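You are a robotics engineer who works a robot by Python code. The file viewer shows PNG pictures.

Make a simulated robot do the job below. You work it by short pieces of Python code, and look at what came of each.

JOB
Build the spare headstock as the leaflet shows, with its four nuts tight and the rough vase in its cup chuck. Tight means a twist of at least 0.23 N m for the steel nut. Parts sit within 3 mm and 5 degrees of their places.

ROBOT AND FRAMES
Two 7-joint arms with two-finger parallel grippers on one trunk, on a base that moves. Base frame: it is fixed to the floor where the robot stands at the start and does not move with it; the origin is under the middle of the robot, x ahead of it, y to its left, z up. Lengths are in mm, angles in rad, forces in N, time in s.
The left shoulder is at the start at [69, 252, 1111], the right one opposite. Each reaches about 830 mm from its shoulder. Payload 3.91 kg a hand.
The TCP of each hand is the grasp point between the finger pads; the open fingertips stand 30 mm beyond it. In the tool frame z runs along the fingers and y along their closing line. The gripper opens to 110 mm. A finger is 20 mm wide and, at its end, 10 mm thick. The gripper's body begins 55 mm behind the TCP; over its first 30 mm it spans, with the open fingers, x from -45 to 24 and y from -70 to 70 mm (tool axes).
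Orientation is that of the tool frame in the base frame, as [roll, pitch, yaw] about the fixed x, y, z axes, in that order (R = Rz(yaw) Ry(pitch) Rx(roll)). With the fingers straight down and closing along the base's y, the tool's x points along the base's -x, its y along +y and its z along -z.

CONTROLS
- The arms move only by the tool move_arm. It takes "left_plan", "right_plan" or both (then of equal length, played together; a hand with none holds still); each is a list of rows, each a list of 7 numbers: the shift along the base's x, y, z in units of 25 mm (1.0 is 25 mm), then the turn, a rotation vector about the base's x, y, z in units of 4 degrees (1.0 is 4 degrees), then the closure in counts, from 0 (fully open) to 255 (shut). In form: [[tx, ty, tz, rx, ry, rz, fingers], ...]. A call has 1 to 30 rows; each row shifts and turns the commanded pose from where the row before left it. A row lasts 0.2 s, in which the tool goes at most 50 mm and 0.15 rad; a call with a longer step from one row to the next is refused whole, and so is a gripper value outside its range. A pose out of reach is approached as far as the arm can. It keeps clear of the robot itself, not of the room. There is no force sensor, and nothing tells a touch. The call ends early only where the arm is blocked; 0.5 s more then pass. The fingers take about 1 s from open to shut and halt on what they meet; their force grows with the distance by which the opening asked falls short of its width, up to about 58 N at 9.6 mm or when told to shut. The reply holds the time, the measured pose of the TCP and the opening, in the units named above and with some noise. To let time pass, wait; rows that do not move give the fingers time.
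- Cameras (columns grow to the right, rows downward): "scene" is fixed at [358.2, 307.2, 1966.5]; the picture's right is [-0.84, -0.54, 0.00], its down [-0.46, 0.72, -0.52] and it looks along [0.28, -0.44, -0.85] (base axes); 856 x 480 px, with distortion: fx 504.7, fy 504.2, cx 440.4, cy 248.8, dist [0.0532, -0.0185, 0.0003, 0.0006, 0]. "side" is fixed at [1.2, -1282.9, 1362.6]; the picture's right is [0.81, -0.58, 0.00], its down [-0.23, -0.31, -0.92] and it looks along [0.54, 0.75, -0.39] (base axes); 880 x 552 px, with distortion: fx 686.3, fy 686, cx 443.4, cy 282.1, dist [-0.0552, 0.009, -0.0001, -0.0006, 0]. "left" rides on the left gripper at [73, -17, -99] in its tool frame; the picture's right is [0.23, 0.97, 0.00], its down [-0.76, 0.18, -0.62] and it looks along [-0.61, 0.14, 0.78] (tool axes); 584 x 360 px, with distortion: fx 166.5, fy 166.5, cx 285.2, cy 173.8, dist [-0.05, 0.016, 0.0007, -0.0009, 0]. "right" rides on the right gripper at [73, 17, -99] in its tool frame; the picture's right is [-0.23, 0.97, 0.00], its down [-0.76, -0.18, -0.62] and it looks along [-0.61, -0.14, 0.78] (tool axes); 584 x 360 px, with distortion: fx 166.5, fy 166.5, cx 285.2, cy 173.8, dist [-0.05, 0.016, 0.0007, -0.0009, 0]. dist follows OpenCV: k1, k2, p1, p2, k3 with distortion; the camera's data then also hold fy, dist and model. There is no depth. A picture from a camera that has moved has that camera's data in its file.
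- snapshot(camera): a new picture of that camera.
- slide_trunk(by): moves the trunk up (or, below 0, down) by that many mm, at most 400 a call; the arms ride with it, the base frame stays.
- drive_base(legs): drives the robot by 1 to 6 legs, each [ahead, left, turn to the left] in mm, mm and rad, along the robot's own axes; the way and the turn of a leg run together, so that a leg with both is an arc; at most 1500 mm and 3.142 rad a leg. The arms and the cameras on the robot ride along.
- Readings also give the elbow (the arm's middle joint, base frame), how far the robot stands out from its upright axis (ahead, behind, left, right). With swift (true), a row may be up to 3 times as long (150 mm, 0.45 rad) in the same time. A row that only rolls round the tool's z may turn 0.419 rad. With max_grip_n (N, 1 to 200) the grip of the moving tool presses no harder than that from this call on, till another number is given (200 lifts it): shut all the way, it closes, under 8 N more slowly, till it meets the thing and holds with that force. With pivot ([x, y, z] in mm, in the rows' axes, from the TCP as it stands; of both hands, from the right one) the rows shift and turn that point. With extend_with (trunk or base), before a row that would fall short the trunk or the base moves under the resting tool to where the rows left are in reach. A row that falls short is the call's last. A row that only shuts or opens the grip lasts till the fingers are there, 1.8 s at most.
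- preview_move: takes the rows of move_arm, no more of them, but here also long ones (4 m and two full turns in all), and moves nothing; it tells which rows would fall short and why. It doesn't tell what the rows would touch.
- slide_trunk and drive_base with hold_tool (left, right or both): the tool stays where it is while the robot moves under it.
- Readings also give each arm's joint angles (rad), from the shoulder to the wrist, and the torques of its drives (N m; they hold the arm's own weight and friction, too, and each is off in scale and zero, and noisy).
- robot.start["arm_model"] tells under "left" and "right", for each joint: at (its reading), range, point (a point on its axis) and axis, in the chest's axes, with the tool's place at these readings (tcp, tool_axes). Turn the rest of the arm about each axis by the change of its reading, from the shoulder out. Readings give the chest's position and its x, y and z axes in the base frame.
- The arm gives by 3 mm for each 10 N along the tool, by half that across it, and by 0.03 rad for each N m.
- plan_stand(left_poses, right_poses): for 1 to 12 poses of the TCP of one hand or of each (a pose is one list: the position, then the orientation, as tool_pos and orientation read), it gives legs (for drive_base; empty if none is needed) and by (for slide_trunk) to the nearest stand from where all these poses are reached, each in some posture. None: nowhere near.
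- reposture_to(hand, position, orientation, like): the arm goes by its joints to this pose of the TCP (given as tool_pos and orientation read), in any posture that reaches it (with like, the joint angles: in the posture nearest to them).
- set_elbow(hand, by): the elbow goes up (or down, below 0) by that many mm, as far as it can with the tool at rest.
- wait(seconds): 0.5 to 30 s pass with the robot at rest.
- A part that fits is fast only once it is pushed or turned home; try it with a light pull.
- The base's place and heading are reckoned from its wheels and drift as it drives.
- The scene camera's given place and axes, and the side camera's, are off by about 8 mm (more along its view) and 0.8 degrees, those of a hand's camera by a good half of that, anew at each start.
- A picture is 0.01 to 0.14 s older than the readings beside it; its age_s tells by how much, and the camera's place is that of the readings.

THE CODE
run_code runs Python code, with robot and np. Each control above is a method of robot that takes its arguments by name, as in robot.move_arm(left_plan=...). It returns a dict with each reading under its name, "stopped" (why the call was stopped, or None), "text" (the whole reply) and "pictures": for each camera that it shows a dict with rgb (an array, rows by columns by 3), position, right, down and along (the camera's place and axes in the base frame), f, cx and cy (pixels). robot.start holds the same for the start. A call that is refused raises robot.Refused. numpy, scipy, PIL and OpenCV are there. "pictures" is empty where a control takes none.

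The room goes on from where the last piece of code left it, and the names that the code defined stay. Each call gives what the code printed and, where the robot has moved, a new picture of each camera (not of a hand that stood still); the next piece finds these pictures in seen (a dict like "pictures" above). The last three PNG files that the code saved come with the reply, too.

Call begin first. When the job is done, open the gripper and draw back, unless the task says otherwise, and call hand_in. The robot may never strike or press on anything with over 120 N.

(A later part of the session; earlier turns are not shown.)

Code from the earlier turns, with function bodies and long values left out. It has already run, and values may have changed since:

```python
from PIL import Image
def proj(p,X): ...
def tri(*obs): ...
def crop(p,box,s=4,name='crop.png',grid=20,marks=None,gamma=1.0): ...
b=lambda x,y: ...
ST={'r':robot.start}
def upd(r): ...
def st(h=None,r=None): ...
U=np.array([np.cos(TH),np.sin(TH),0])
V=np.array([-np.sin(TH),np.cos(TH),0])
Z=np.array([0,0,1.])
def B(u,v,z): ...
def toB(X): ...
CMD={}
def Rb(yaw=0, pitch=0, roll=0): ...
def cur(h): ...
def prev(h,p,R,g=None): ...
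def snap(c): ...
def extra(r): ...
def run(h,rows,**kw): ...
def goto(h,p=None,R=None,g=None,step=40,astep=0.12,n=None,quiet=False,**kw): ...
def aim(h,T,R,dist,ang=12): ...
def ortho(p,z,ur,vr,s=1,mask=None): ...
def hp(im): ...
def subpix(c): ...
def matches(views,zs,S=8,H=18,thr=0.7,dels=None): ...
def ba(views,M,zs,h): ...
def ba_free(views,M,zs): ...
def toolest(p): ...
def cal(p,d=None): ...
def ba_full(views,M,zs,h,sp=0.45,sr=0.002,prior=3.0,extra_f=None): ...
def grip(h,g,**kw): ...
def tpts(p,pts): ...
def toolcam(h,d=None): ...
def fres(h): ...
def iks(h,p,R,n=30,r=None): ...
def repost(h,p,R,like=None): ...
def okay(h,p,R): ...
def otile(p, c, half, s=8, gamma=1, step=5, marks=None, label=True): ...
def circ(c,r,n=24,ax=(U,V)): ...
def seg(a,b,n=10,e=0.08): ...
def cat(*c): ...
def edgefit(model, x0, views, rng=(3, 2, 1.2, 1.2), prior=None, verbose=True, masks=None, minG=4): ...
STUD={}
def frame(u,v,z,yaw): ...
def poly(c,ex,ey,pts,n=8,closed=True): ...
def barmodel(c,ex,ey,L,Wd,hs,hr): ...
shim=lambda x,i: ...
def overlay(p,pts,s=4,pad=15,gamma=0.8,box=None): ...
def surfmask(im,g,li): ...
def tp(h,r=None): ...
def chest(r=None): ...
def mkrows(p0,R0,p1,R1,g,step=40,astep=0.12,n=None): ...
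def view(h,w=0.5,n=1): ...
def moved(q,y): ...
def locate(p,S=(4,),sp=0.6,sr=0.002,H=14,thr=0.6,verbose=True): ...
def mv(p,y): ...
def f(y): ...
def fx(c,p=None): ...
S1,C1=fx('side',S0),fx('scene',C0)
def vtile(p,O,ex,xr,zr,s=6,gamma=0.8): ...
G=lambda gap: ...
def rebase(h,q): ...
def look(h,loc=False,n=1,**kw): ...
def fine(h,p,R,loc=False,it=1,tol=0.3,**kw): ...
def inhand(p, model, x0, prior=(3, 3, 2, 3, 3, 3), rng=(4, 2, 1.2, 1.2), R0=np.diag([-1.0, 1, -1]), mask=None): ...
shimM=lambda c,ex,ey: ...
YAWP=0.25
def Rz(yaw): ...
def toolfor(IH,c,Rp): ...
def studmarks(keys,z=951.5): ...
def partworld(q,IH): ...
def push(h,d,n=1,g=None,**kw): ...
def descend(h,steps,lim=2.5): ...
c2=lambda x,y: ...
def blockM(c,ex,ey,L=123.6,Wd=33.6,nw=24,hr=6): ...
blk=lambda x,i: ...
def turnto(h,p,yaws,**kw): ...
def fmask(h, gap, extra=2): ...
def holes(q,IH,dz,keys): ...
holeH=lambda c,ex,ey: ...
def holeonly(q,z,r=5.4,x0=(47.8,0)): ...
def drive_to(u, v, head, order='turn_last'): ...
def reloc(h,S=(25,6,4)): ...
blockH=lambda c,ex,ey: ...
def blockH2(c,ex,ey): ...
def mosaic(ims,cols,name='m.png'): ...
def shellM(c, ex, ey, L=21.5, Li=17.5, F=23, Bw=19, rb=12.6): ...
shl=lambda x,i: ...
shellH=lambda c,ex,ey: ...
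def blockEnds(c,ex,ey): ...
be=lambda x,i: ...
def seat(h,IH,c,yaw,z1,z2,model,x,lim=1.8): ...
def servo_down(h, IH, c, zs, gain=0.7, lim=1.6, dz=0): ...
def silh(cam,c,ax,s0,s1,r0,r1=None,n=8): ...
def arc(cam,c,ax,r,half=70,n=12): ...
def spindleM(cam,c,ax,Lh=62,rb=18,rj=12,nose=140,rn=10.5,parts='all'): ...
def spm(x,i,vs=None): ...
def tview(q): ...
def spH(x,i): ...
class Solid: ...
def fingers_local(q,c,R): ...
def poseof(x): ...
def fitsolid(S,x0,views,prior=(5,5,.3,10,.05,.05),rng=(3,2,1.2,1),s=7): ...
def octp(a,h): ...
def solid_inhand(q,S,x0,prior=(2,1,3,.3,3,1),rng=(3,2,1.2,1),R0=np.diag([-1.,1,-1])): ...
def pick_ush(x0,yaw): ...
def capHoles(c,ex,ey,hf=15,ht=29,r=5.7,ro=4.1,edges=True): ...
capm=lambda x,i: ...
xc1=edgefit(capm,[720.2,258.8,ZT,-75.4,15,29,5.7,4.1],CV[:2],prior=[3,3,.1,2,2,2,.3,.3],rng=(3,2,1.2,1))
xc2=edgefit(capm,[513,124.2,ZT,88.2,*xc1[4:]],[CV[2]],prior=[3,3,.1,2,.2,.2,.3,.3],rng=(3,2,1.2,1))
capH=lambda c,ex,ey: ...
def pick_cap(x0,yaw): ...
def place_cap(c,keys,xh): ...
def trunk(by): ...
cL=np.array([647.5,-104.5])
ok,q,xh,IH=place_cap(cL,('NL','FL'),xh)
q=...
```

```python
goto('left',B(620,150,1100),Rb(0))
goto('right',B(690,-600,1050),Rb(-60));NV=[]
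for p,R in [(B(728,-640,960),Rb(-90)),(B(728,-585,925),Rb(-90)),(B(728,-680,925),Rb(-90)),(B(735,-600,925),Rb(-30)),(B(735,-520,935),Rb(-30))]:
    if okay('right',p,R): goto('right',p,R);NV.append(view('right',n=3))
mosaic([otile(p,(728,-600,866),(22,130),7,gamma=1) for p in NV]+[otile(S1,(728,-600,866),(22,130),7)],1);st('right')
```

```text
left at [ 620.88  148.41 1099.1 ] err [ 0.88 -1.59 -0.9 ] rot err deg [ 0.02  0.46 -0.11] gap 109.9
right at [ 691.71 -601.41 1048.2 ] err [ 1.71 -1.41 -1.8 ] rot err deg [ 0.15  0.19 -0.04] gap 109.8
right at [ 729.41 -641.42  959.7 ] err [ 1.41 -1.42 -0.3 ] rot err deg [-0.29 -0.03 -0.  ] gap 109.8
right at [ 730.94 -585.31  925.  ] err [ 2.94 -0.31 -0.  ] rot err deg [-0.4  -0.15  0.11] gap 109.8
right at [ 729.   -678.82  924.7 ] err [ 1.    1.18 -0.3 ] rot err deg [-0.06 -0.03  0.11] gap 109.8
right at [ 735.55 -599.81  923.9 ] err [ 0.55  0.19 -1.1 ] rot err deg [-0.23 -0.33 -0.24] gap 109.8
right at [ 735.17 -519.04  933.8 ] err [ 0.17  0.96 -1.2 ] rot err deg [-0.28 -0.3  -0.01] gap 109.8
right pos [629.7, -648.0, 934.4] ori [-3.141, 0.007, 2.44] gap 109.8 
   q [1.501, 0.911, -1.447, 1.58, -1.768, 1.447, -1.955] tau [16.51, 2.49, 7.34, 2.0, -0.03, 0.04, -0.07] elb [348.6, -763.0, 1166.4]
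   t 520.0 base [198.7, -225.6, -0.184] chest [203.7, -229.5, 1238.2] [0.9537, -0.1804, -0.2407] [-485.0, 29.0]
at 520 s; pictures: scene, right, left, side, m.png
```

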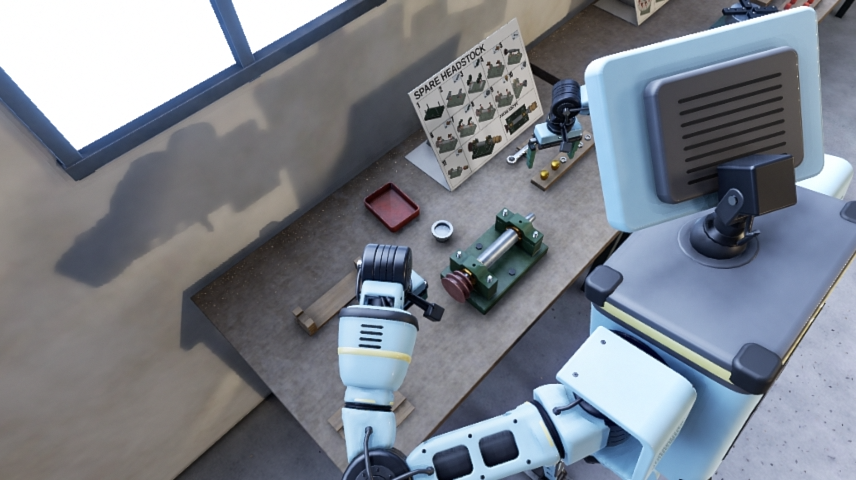

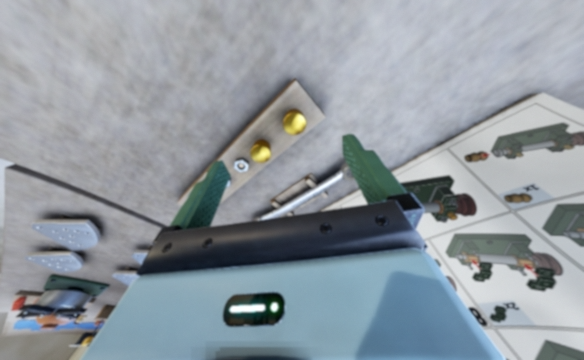

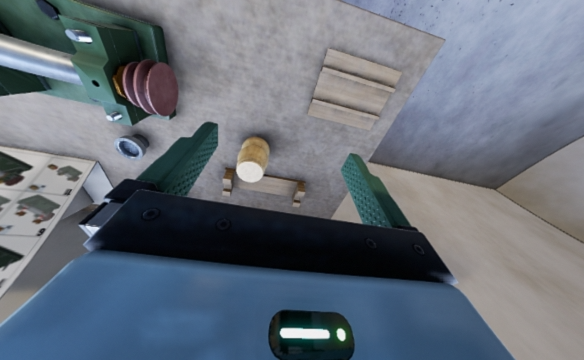

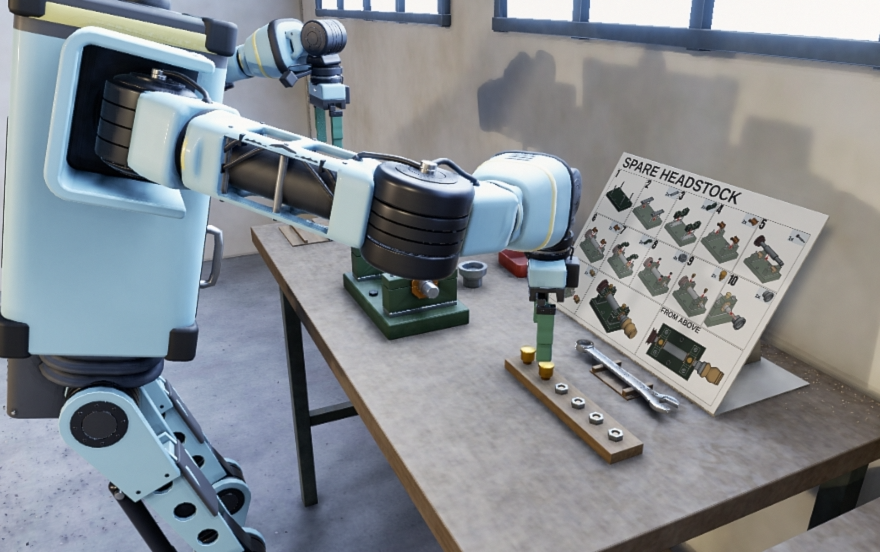

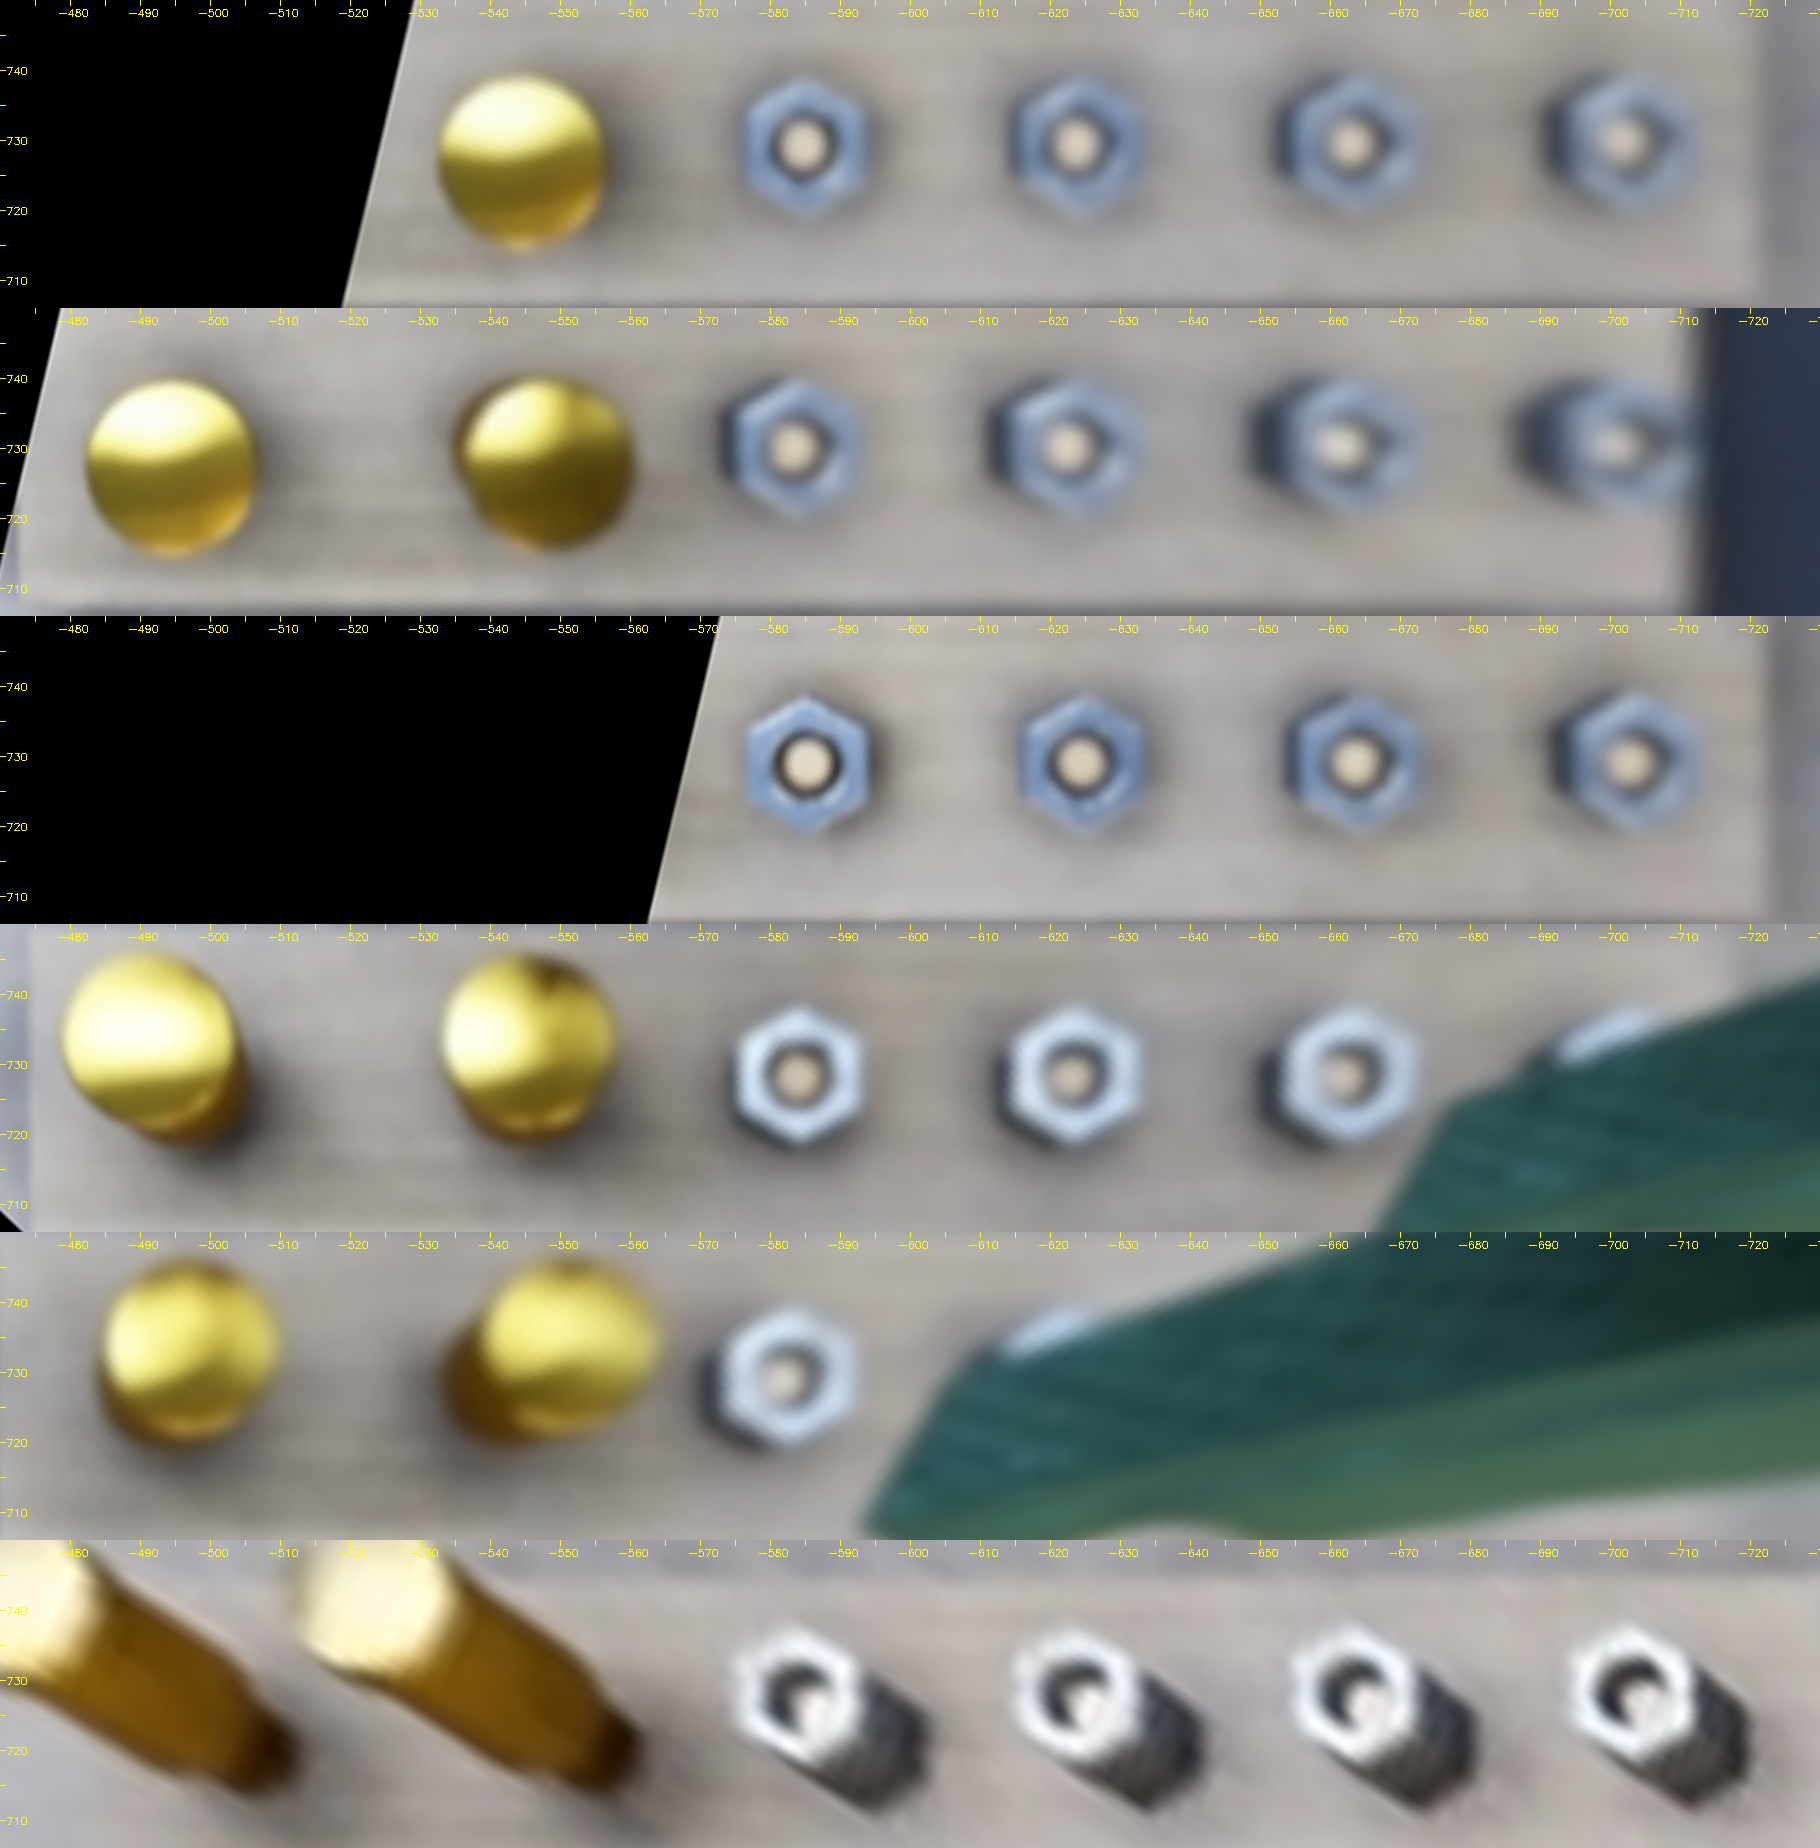

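```python
def nutM(c,ex,ey,a=8.5,r=5.2):
    R_=a/np.cos(np.pi/6)
    return cat(poly(c,ex,ey,[(R_*np.cos(k*np.pi/3),R_*np.sin(k*np.pi/3)) for k in range(6)],4),circ(c,r,16,(ex,ey)))
nutm=lambda x,i:nutM(*frame(*x[:4]),*x[4:])
NUT=[];ims=[]
for v,ids in [(-584,(0,1,2,3,4)),(-623.5,(0,1,2,3)),(-663,(0,2,3)),(-702.5,(0,2))]:
    x=edgefit(nutm,[729,v,865,0,8.5,5.2],[NV[i] for i in ids],prior=[3,3,2 if v>-630 else .3,3,.3,.3],rng=(1.5,1,1));NUT.append(x);ims.append(overlay(NV[2],nutm(x,0)[0],10,6))
ims.append(vtile(S1,B(0,-712,0),U,(700,760),(838,880),8));ims.append(vtile(S1,B(706,0,0),V,(-740,-670),(838,880),7))
mosaic(ims,3)
print('board',toB(tri((S1,b(884,538)),(C1,c2(654,352)))[0]),toB(tri((S1,b(1012,495)),(C1,c2(574,303)))[0]))
```

```text
fit [ 729.14 -584.94  863.86    0.58    8.48    5.26] used 183 / 200 med px 0.27
fit [ 729.04 -624.58  864.31   -1.16    8.58    5.21] used 137 / 160 med px 0.24
fit [ 728.94 -663.99  864.88    0.61    8.49    5.22] used 99 / 120 med px 0.19
fit [ 729.15 -700.73  864.99    2.13    7.01    4.99] used 61 / 80 med px 0.30
board [ 703.5  -727.68  857.51] [ 751.55 -727.68  858.09]
at 520 s; pictures: m.png
```

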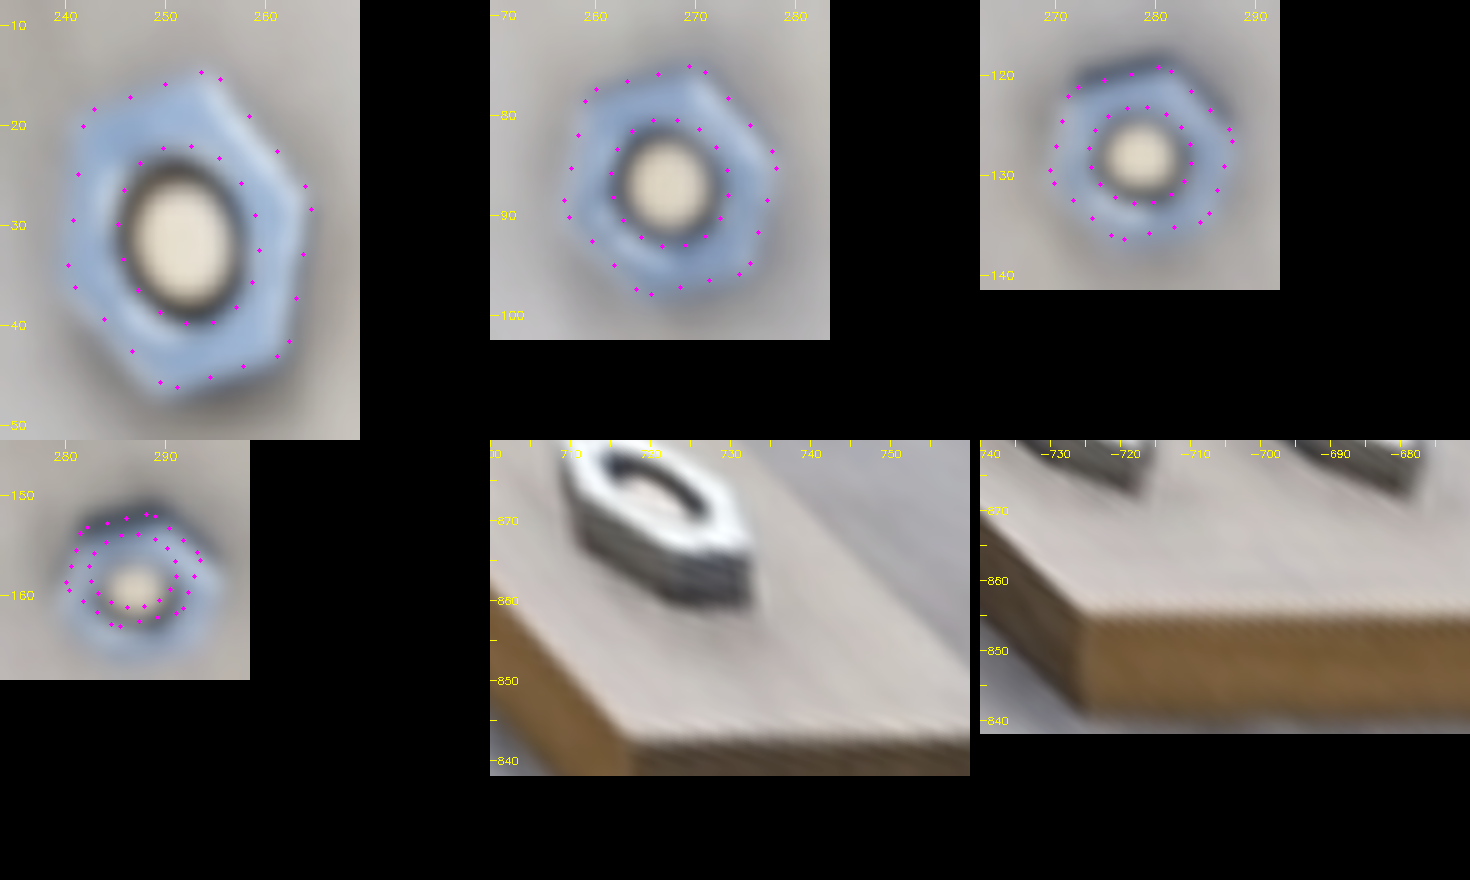

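```python
def nut_fit(q,x0,pz=.3):
    return edgefit(nutm,x0,[q],prior=[3,3,pz,2,.1,.1],rng=(2,1.2,1),masks=[fmask('right',q['gap'],1)[0]])
def nut_tool(q,x0,pz=.3,side=True):
    # nut top face in the tool frame: x0=(x,y,z,yaw)
    t=tview(q)
    def m(x,i):
        a=np.radians(x[3]);ex=np.array([np.cos(a),np.sin(a),0]);ey=np.array([-np.sin(a),np.cos(a),0]);return nutM(x[:3],ex,ey,8.4,5.2)
    x=edgefit(m,x0,[t],prior=[3,2,pz,2],rng=(2,1.2,1));return x,overlay(t,m(x,0)[0],12,14)
def approach_nut(k,yaw=-60):
    c=np.array([729.05,-584.9-39.7*k])
    goto('right',B(*c,930),Rb(yaw),g=G(30),quiet=True)
    q=fine('right',B(*c,900),Rb(yaw));x=nut_fit(q,[*c,864.3,0,8.5,5.2]);rebase('right',q)
    goto('right',B(x[0],x[1],889),Rb(yaw+x[3]*.5),quiet=True);q=look('right');return x,q
x,q=approach_nut(0)
xn,im=nut_tool(q,[0,0,q['tool'][0][2]-864.3,0]);ims=[im]
for i in range(4):
    push('right',-Z*1.2);q=look('right');xn,im=nut_tool(q,[xn[0],xn[1],q['tool'][0][2]-864.3,0]);ims.append(im)
mosaic(ims,3)
```

```text
right est [ 729.16 -583.08  897.39] minus cmd [ 0.11  1.82 -2.61] rot [-0.05 -0.08  0.07]
right est [ 729.6  -585.56  900.81] minus cmd [ 0.55 -0.66  0.81] rot [-0.07 -0.04  0.11]
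fit [ 729.27 -584.04  864.26    0.29    8.46    5.16] used 40 / 40 med px 0.12
right est [ 729.62 -583.13  888.27] minus cmd [ 0.35  0.91 -0.73] rot [-0.09 -0.04 -0.01]
fit [ 0.39  0.03 23.89 -0.53] used 40 / 40 med px 0.22
 at [ 730.53 -583.66  888.1 ] lag [1.26 0.38 0.3 ] rot [-0.18 -0.14 -0.07] gap 29.4 tau [15.36, 3.18, 6.59, 1.46, 0.0, 0.05, -0.1]
right est [ 729.28 -582.83  887.74] minus cmd [ 0.01  1.21 -0.06] rot [-0.13 -0.07 -0.09]
fit [ 0.24 -0.03 23.32  0.13] used 40 / 40 med px 0.14
 at [ 730.82 -584.11  886.6 ] lag [ 1.55 -0.07  0.  ] rot [-0.08 -0.09 -0.07] gap 29.4 tau [15.81, 3.1, 6.84, 1.98, -0.09, 0.02, -0.07]
right est [ 728.91 -582.85  886.27] minus cmd [-0.36  1.19 -0.33] rot [-0.09 -0.07 -0.04]
fit [ 0.27  0.02 21.93  0.43] used 40 / 40 med px 0.19
 at [ 729.61 -583.62  885.7 ] lag [0.34 0.42 0.3 ] rot [-0.08 -0.09 -0.07] gap 29.4 tau [16.07, 3.68, 6.53, 2.13, -0.04, 0.08, -0.06]
right est [ 729.27 -583.13  886.16] minus cmd [-0.    0.91  0.76] rot [-0.07 -0.06 -0.04]
fit [-0.08 -0.12 21.68  0.27] used 40 / 40 med px 0.14
 at [ 729.81 -583.59  885.7 ] lag [0.54 0.45 1.5 ] rot [-0.08 -0.09  0.05] gap 29.6 tau [14.6, 3.2, 6.24, 1.2, -0.39, -0.14, -0.06]
right est [ 728.9  -583.48  886.1 ] minus cmd [-0.37  0.56  1.9 ] rot [ 0.01 -0.04  0.01]
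fit [ 0.   -0.25 21.58  0.51] used 40 / 40 med px 0.23
at 529 s; pictures: scene, right, side, m.png
```

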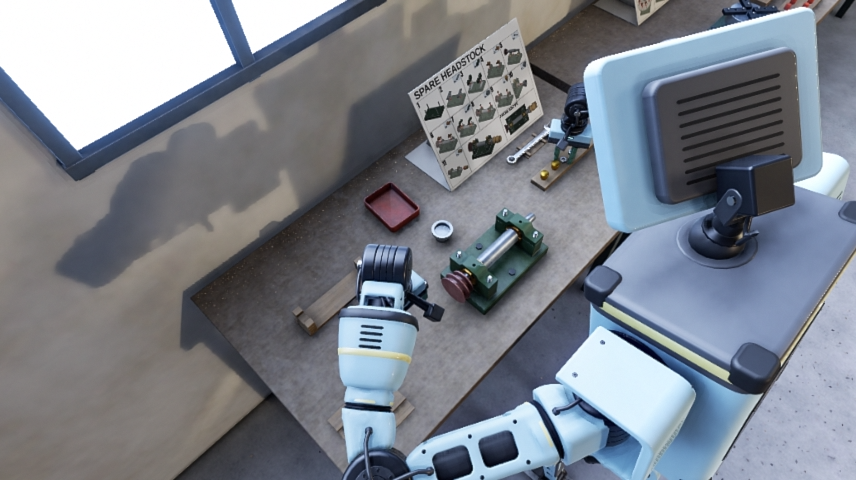

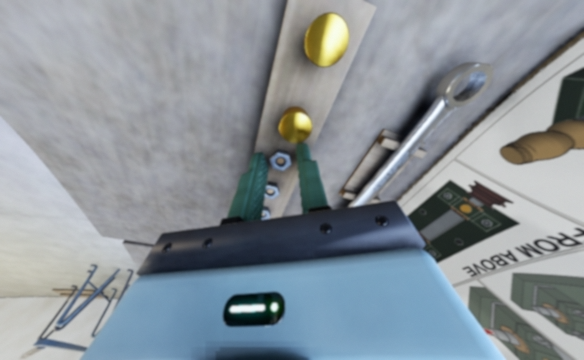

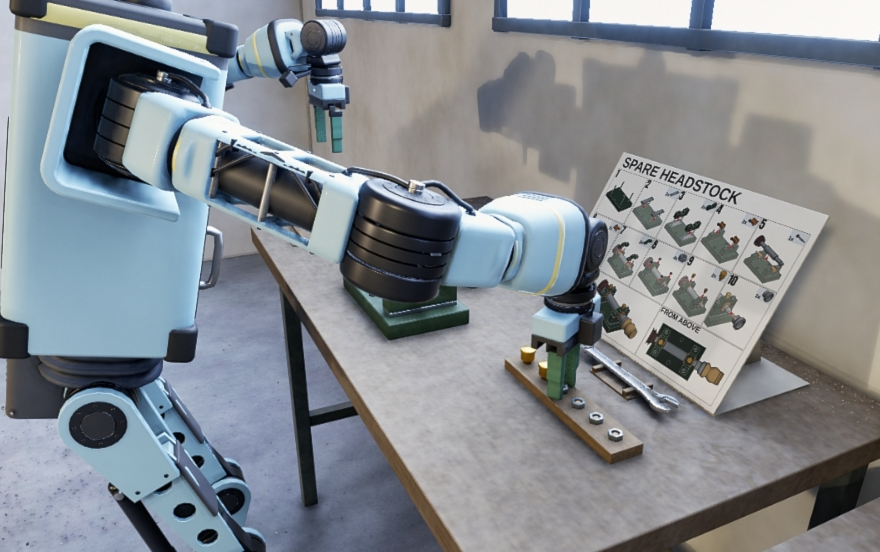

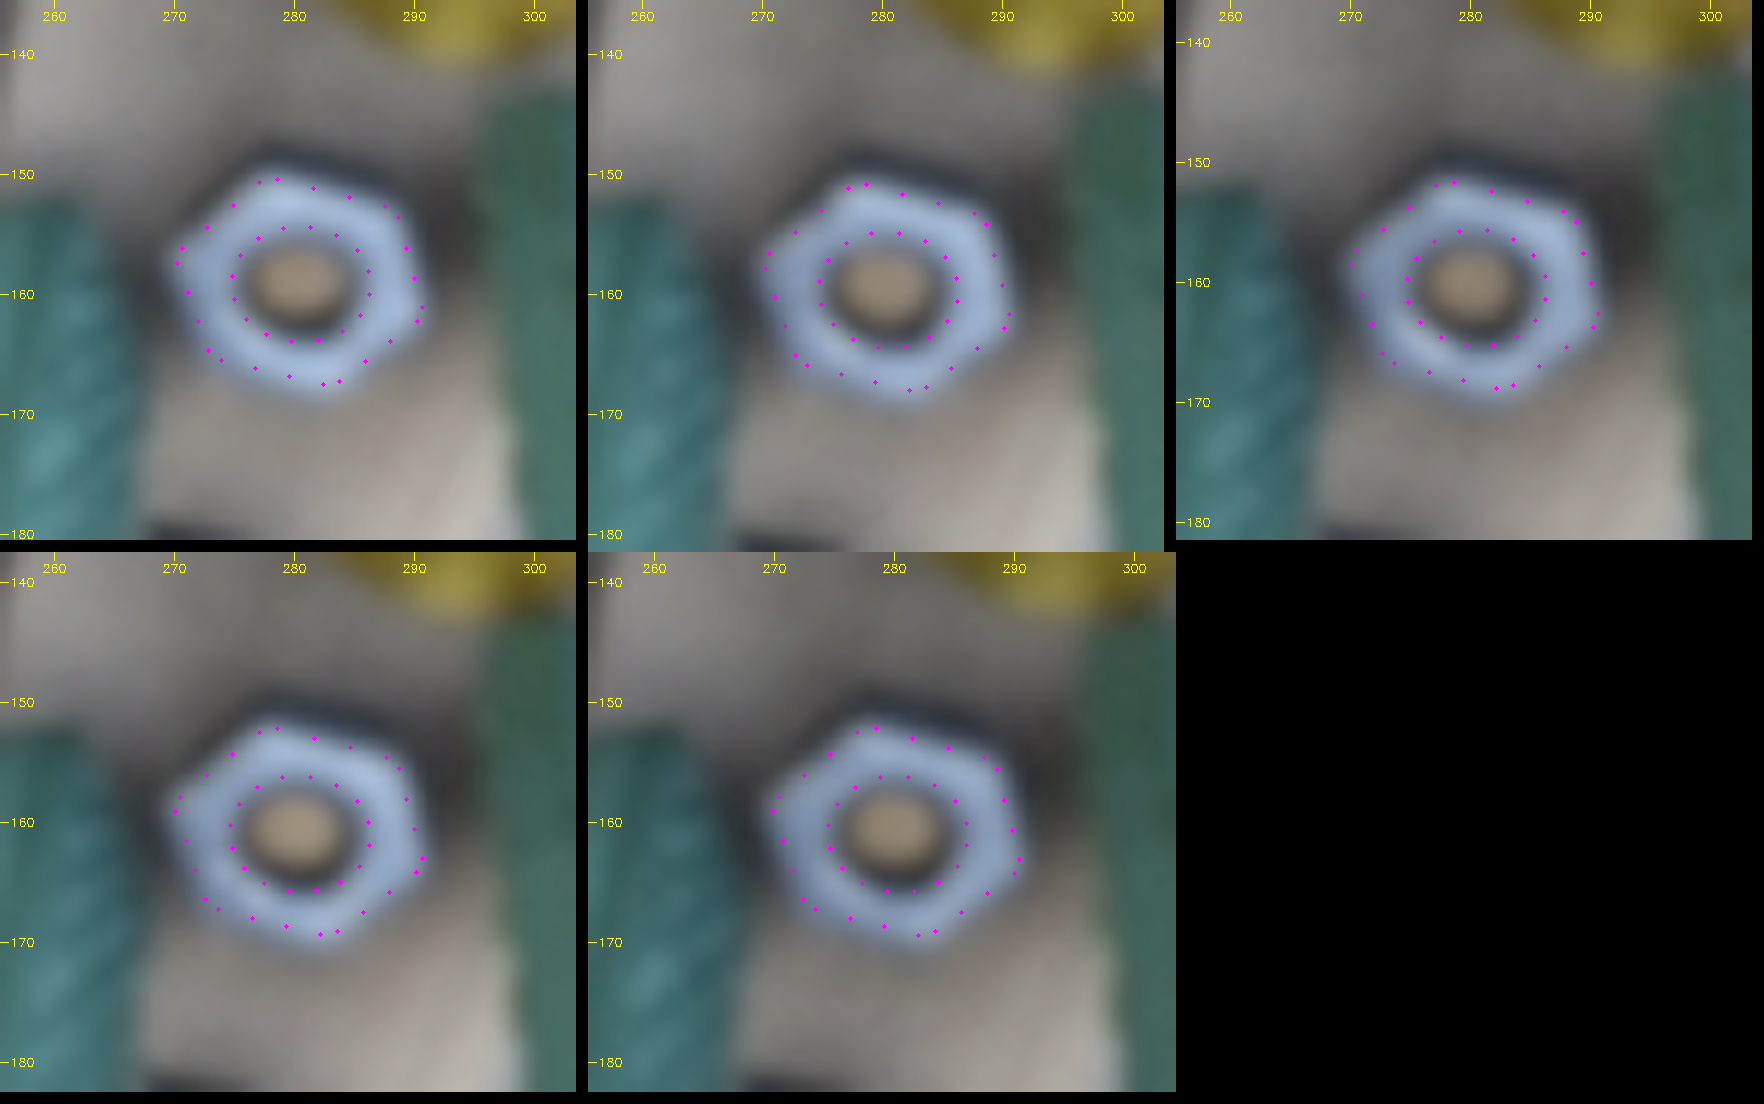

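```python
push('right',Z*2.1);grip('right',255,max_grip_n=30)
q=look('right');xn,im=nut_tool(q,[0,0,22,0]);ims=[im]
goto('right',cur('right')[0]+Z*12,step=4);q=look('right');xn,im=nut_tool(q,xn);ims.append(im)
goto('right',cur('right')[0]+Z*25,step=12);q=look('right');xn,im=nut_tool(q,xn);ims.append(im)
mosaic(ims,3)
```

```text
at [ 730.11 -584.14  886.6 ] lag [ 0.85 -0.1   0.3 ] rot [-0.08 -0.09 -0.07] gap 29.4 tau [15.66, 4.07, 6.49, 2.01, -0.12, 0.05, 0.04]
right gap 16.0
right est [ 729.89 -583.57  887.24] minus cmd [0.62 0.47 0.94] rot [-0.13 -0.07 -0.06]
fit [ 0.16  0.99 22.08 -0.21] used 36 / 40 med px 0.22
right at [ 730.14 -585.36  898.6 ] err [ 0.87 -1.32  0.3 ] rot err deg [-0.08 -0.09 -0.07] gap 16.3
right est [ 729.35 -584.35  898.11] minus cmd [ 0.08 -0.31 -0.19] rot [-0.09 -0.04 -0.07]
fit [ 0.11  1.22 22.14  0.69] used 35 / 40 med px 0.19
right at [ 729.83 -583.69  924.5 ] err [0.56 0.35 1.2 ] rot err deg [-0.08 -0.09 -0.07] gap 16.3
right est [ 729.11 -583.42  924.36] minus cmd [-0.15  0.62  1.06] rot [-0.07 -0.07 -0.05]
fit [-0.14  0.75 22.19 -3.88] used 34 / 40 med px 0.32
at 535 s; pictures: scene, right, side, m.png
```

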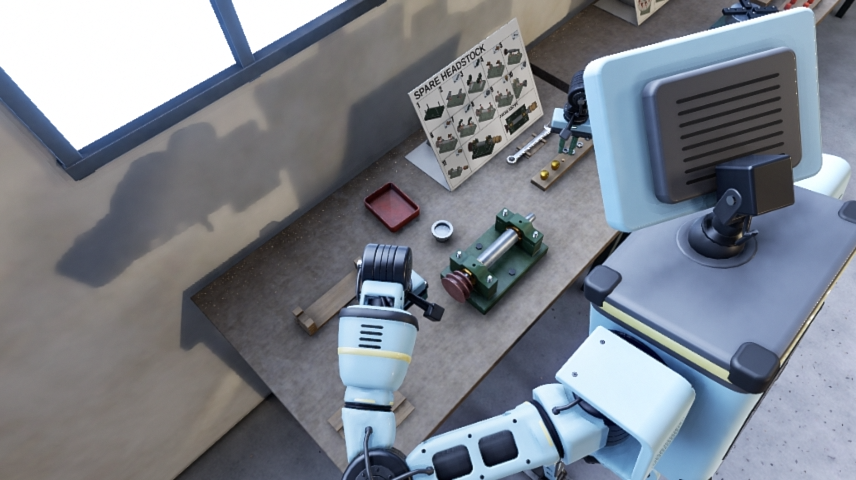

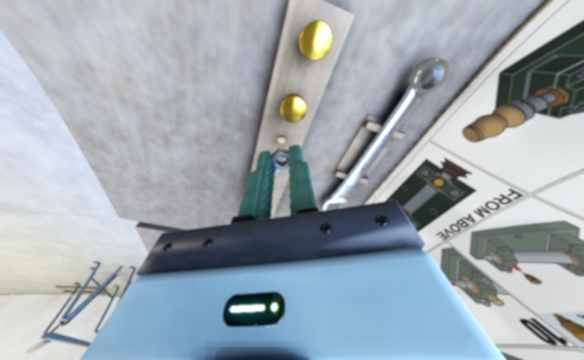

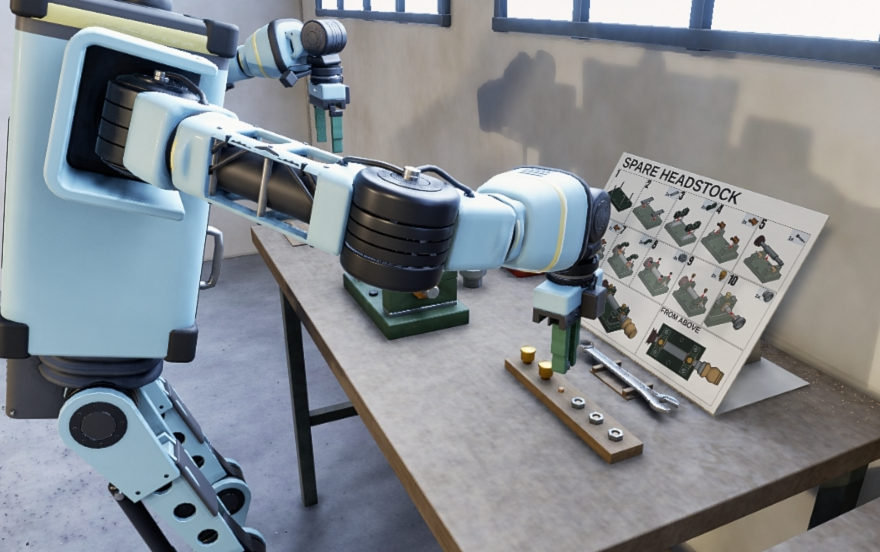

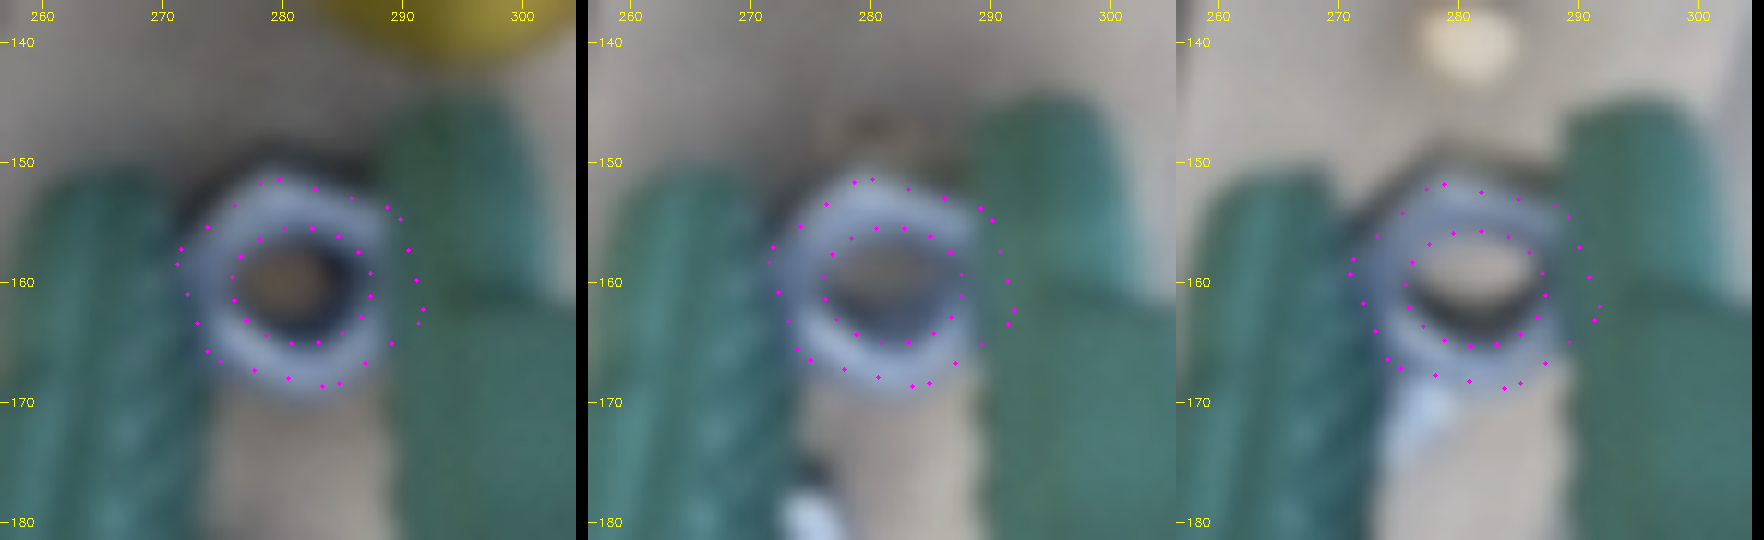

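```python
def to_stud(k,yaw,xn):
    c=STUD[k][:2]
    goto('right',B(700,-540,1010),step=18,quiet=True)
    goto('right',B(*c,1005),Rb(yaw),step=20,astep=0.1,quiet=True)
    goto('right',B(*c,992),step=10,quiet=True);q=look('right',True)
    xn2,im=nut_tool(q,xn,pz=1);return q,xn2,im
q,xn2,im=to_stud('FR',60,np.array([0.1,0.7,22.1,0]));st('right')
mosaic([im,crop(q,(250,120,310,180),10,None,grid=10,marks=proj(q,studmarks(['FR'])))],2)
print([l for l in ST['r']['text'].split('\n') if 'allow' in l])
```

```text
locate n 107 med px 0.15 shift [ 0.88 -0.31  0.26] rot [-0.04 -0.1  -0.09] -> tool [ 696.04 -273.8   993.24]
right est [ 696.04 -273.8   993.24] minus cmd [0.39 0.04 1.24] rot [-0.29 -0.09 -0.39]
fit [-0.36 -0.01 22.43  0.01] used 38 / 40 med px 0.22
right pos [634.5, -399.5, 992.8] ori [-3.14, -0.003, -2.282] gap 16.3 
   q [1.644, 0.447, -1.492, 1.702, -1.726, 1.599, -2.939] tau [18.66, -0.75, 7.32, 1.75, -0.03, 0.11, -0.07] elb [460.0, -654.3, 1180.4]
   t 542.0 base [198.7, -225.6, -0.184] chest [204.6, -229.7, 1237.0] [0.9528, -0.1803, -0.2442] [-485.0, 29.0]
[]
at 542 s; pictures: scene, right, side, m.png
```

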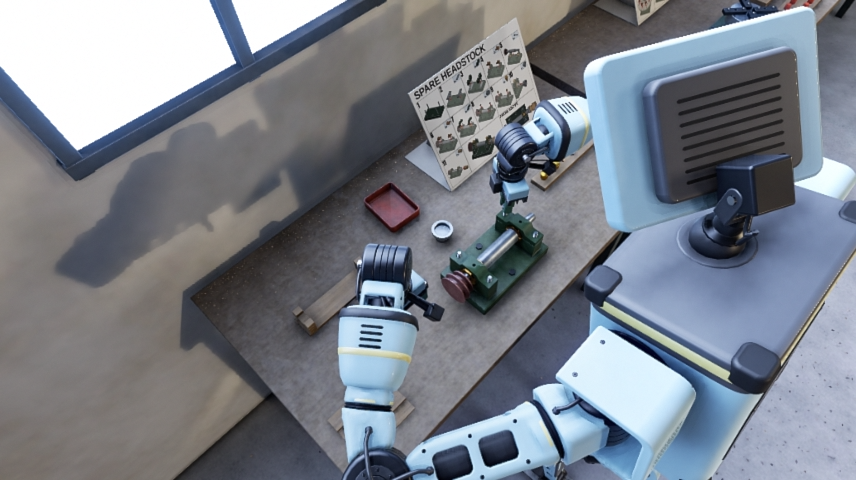

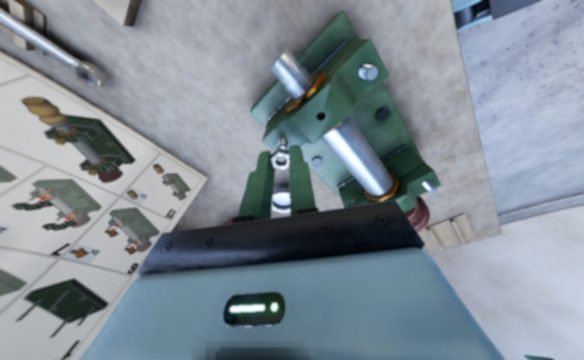

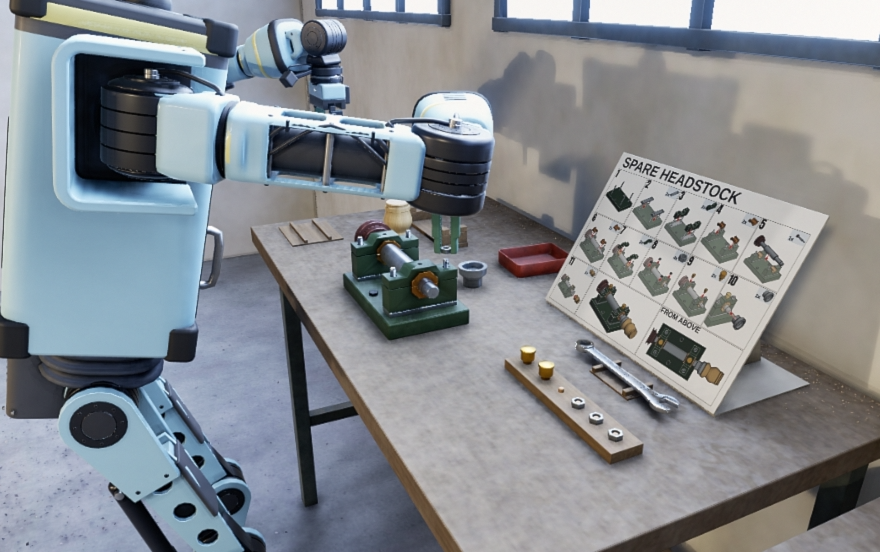

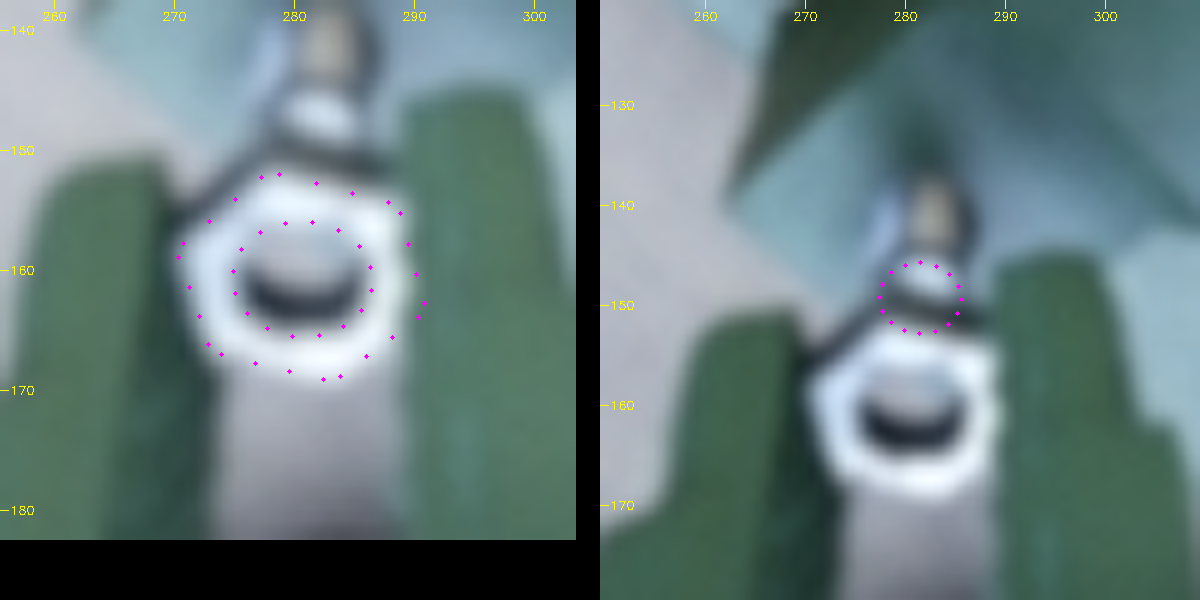

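```python
IHN=(np.array([0.0,0.2,30.2]),np.diag([-1.,1,-1]))
rebase('right',q);goto('right',cur('right')[0]-Z*4,Rb(60),quiet=True)
ok,q=servo_down('right',IHN,STUD['FR'][:2],[955,953,951.5,950,948.5,947],lim=1.3,gain=0.6)
xn2,im=nut_tool(q,xn2,pz=1);Image.fromarray(im).save('ih.png');st('right')
```

```text
part [ 695.98 -273.79  959.06] err [0.33 0.05] lag 0.0
part [ 695.91 -273.68  955.06] err [0.27 0.16] lag 0.1
part [ 695.9  -273.76  953.07] err [0.26 0.08] lag 0.2
part [ 695.87 -273.71  950.97] err [0.22 0.14] lag -0.4
part [ 695.91 -273.78  949.91] err [0.26 0.07] lag -0.5
part [ 695.87 -273.84  948.84] err [0.23 0.  ] lag -0.1
part [ 695.78 -273.88  946.78] err [ 0.14 -0.04] lag -0.3
fit [-0.03  0.07 21.99  0.11] used 36 / 40 med px 0.13
right pos [634.4, -400.0, 976.5] ori [3.139, 0.004, -2.274] gap 16.3 
   q [1.618, 0.449, -1.504, 1.695, -1.751, 1.569, -2.955] tau [18.58, -0.77, 7.03, 2.03, -0.02, 0.12, -0.03] elb [456.7, -654.9, 1172.7]
   t 548.9 base [198.7, -225.6, -0.184] chest [204.6, -229.7, 1237.0] [0.9528, -0.1803, -0.2442] [-485.0, 29.0]
at 549 s; pictures: scene, right, side, ih.png
```

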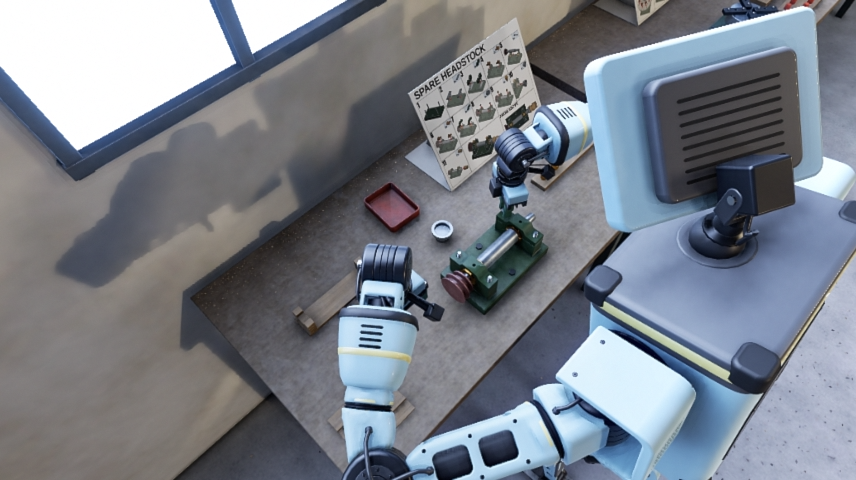

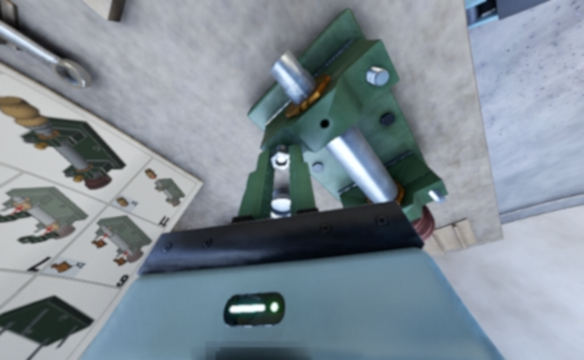

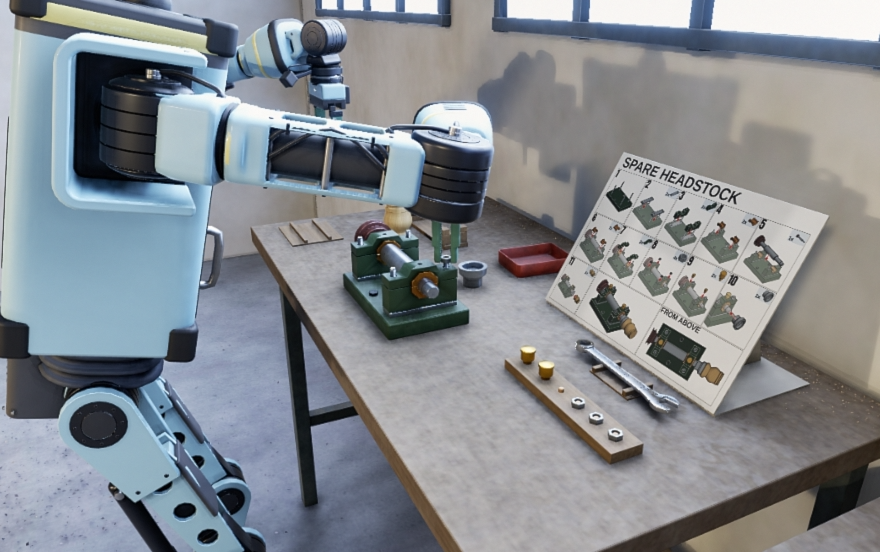

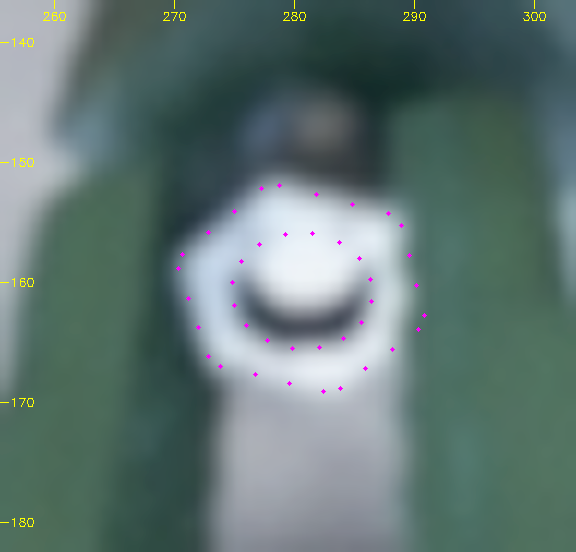

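```python
ok,q=servo_down('right',IHN,STUD['FR'][:2],[945.5,944,942.5,941],lim=0.9,gain=0.4)
xn2,im=nut_tool(q,xn2,pz=1);st('right');mosaic([im,crop(snap('side'),(425,240,470,285),12,None,grid=10)],2)
```

```text
part [ 695.8  -273.82  946.77] err [0.16 0.03] lag -0.4
part [ 695.76 -273.86  945.75] err [ 0.11 -0.01] lag -0.1
part [ 695.77 -274.08  944.15] err [ 0.13 -0.23] lag 0.0
part [ 695.72 -274.33  942.59] err [ 0.07 -0.48] lag 0.1
part [ 695.68 -274.37  942.59] err [ 0.04 -0.53] lag 1.7
fit [ 1.54  0.57 19.66 -0.31] used 37 / 40 med px 0.16
right pos [634.4, -399.6, 971.5] ori [3.141, 0.002, -2.274] gap 16.4 
   q [1.613, 0.449, -1.51, 1.695, -1.758, 1.562, -2.955] tau [16.24, -1.42, 6.04, 2.49, 0.37, -0.28, -0.03] elb [455.8, -652.6, 1170.7]
   t 553.5 base [198.7, -225.6, -0.184] chest [205.0, -230.6, 1237.2] [0.9529, -0.1803, -0.2439] [-485.0, 29.0]
at 554 s; pictures: scene, right, side, m.png
```

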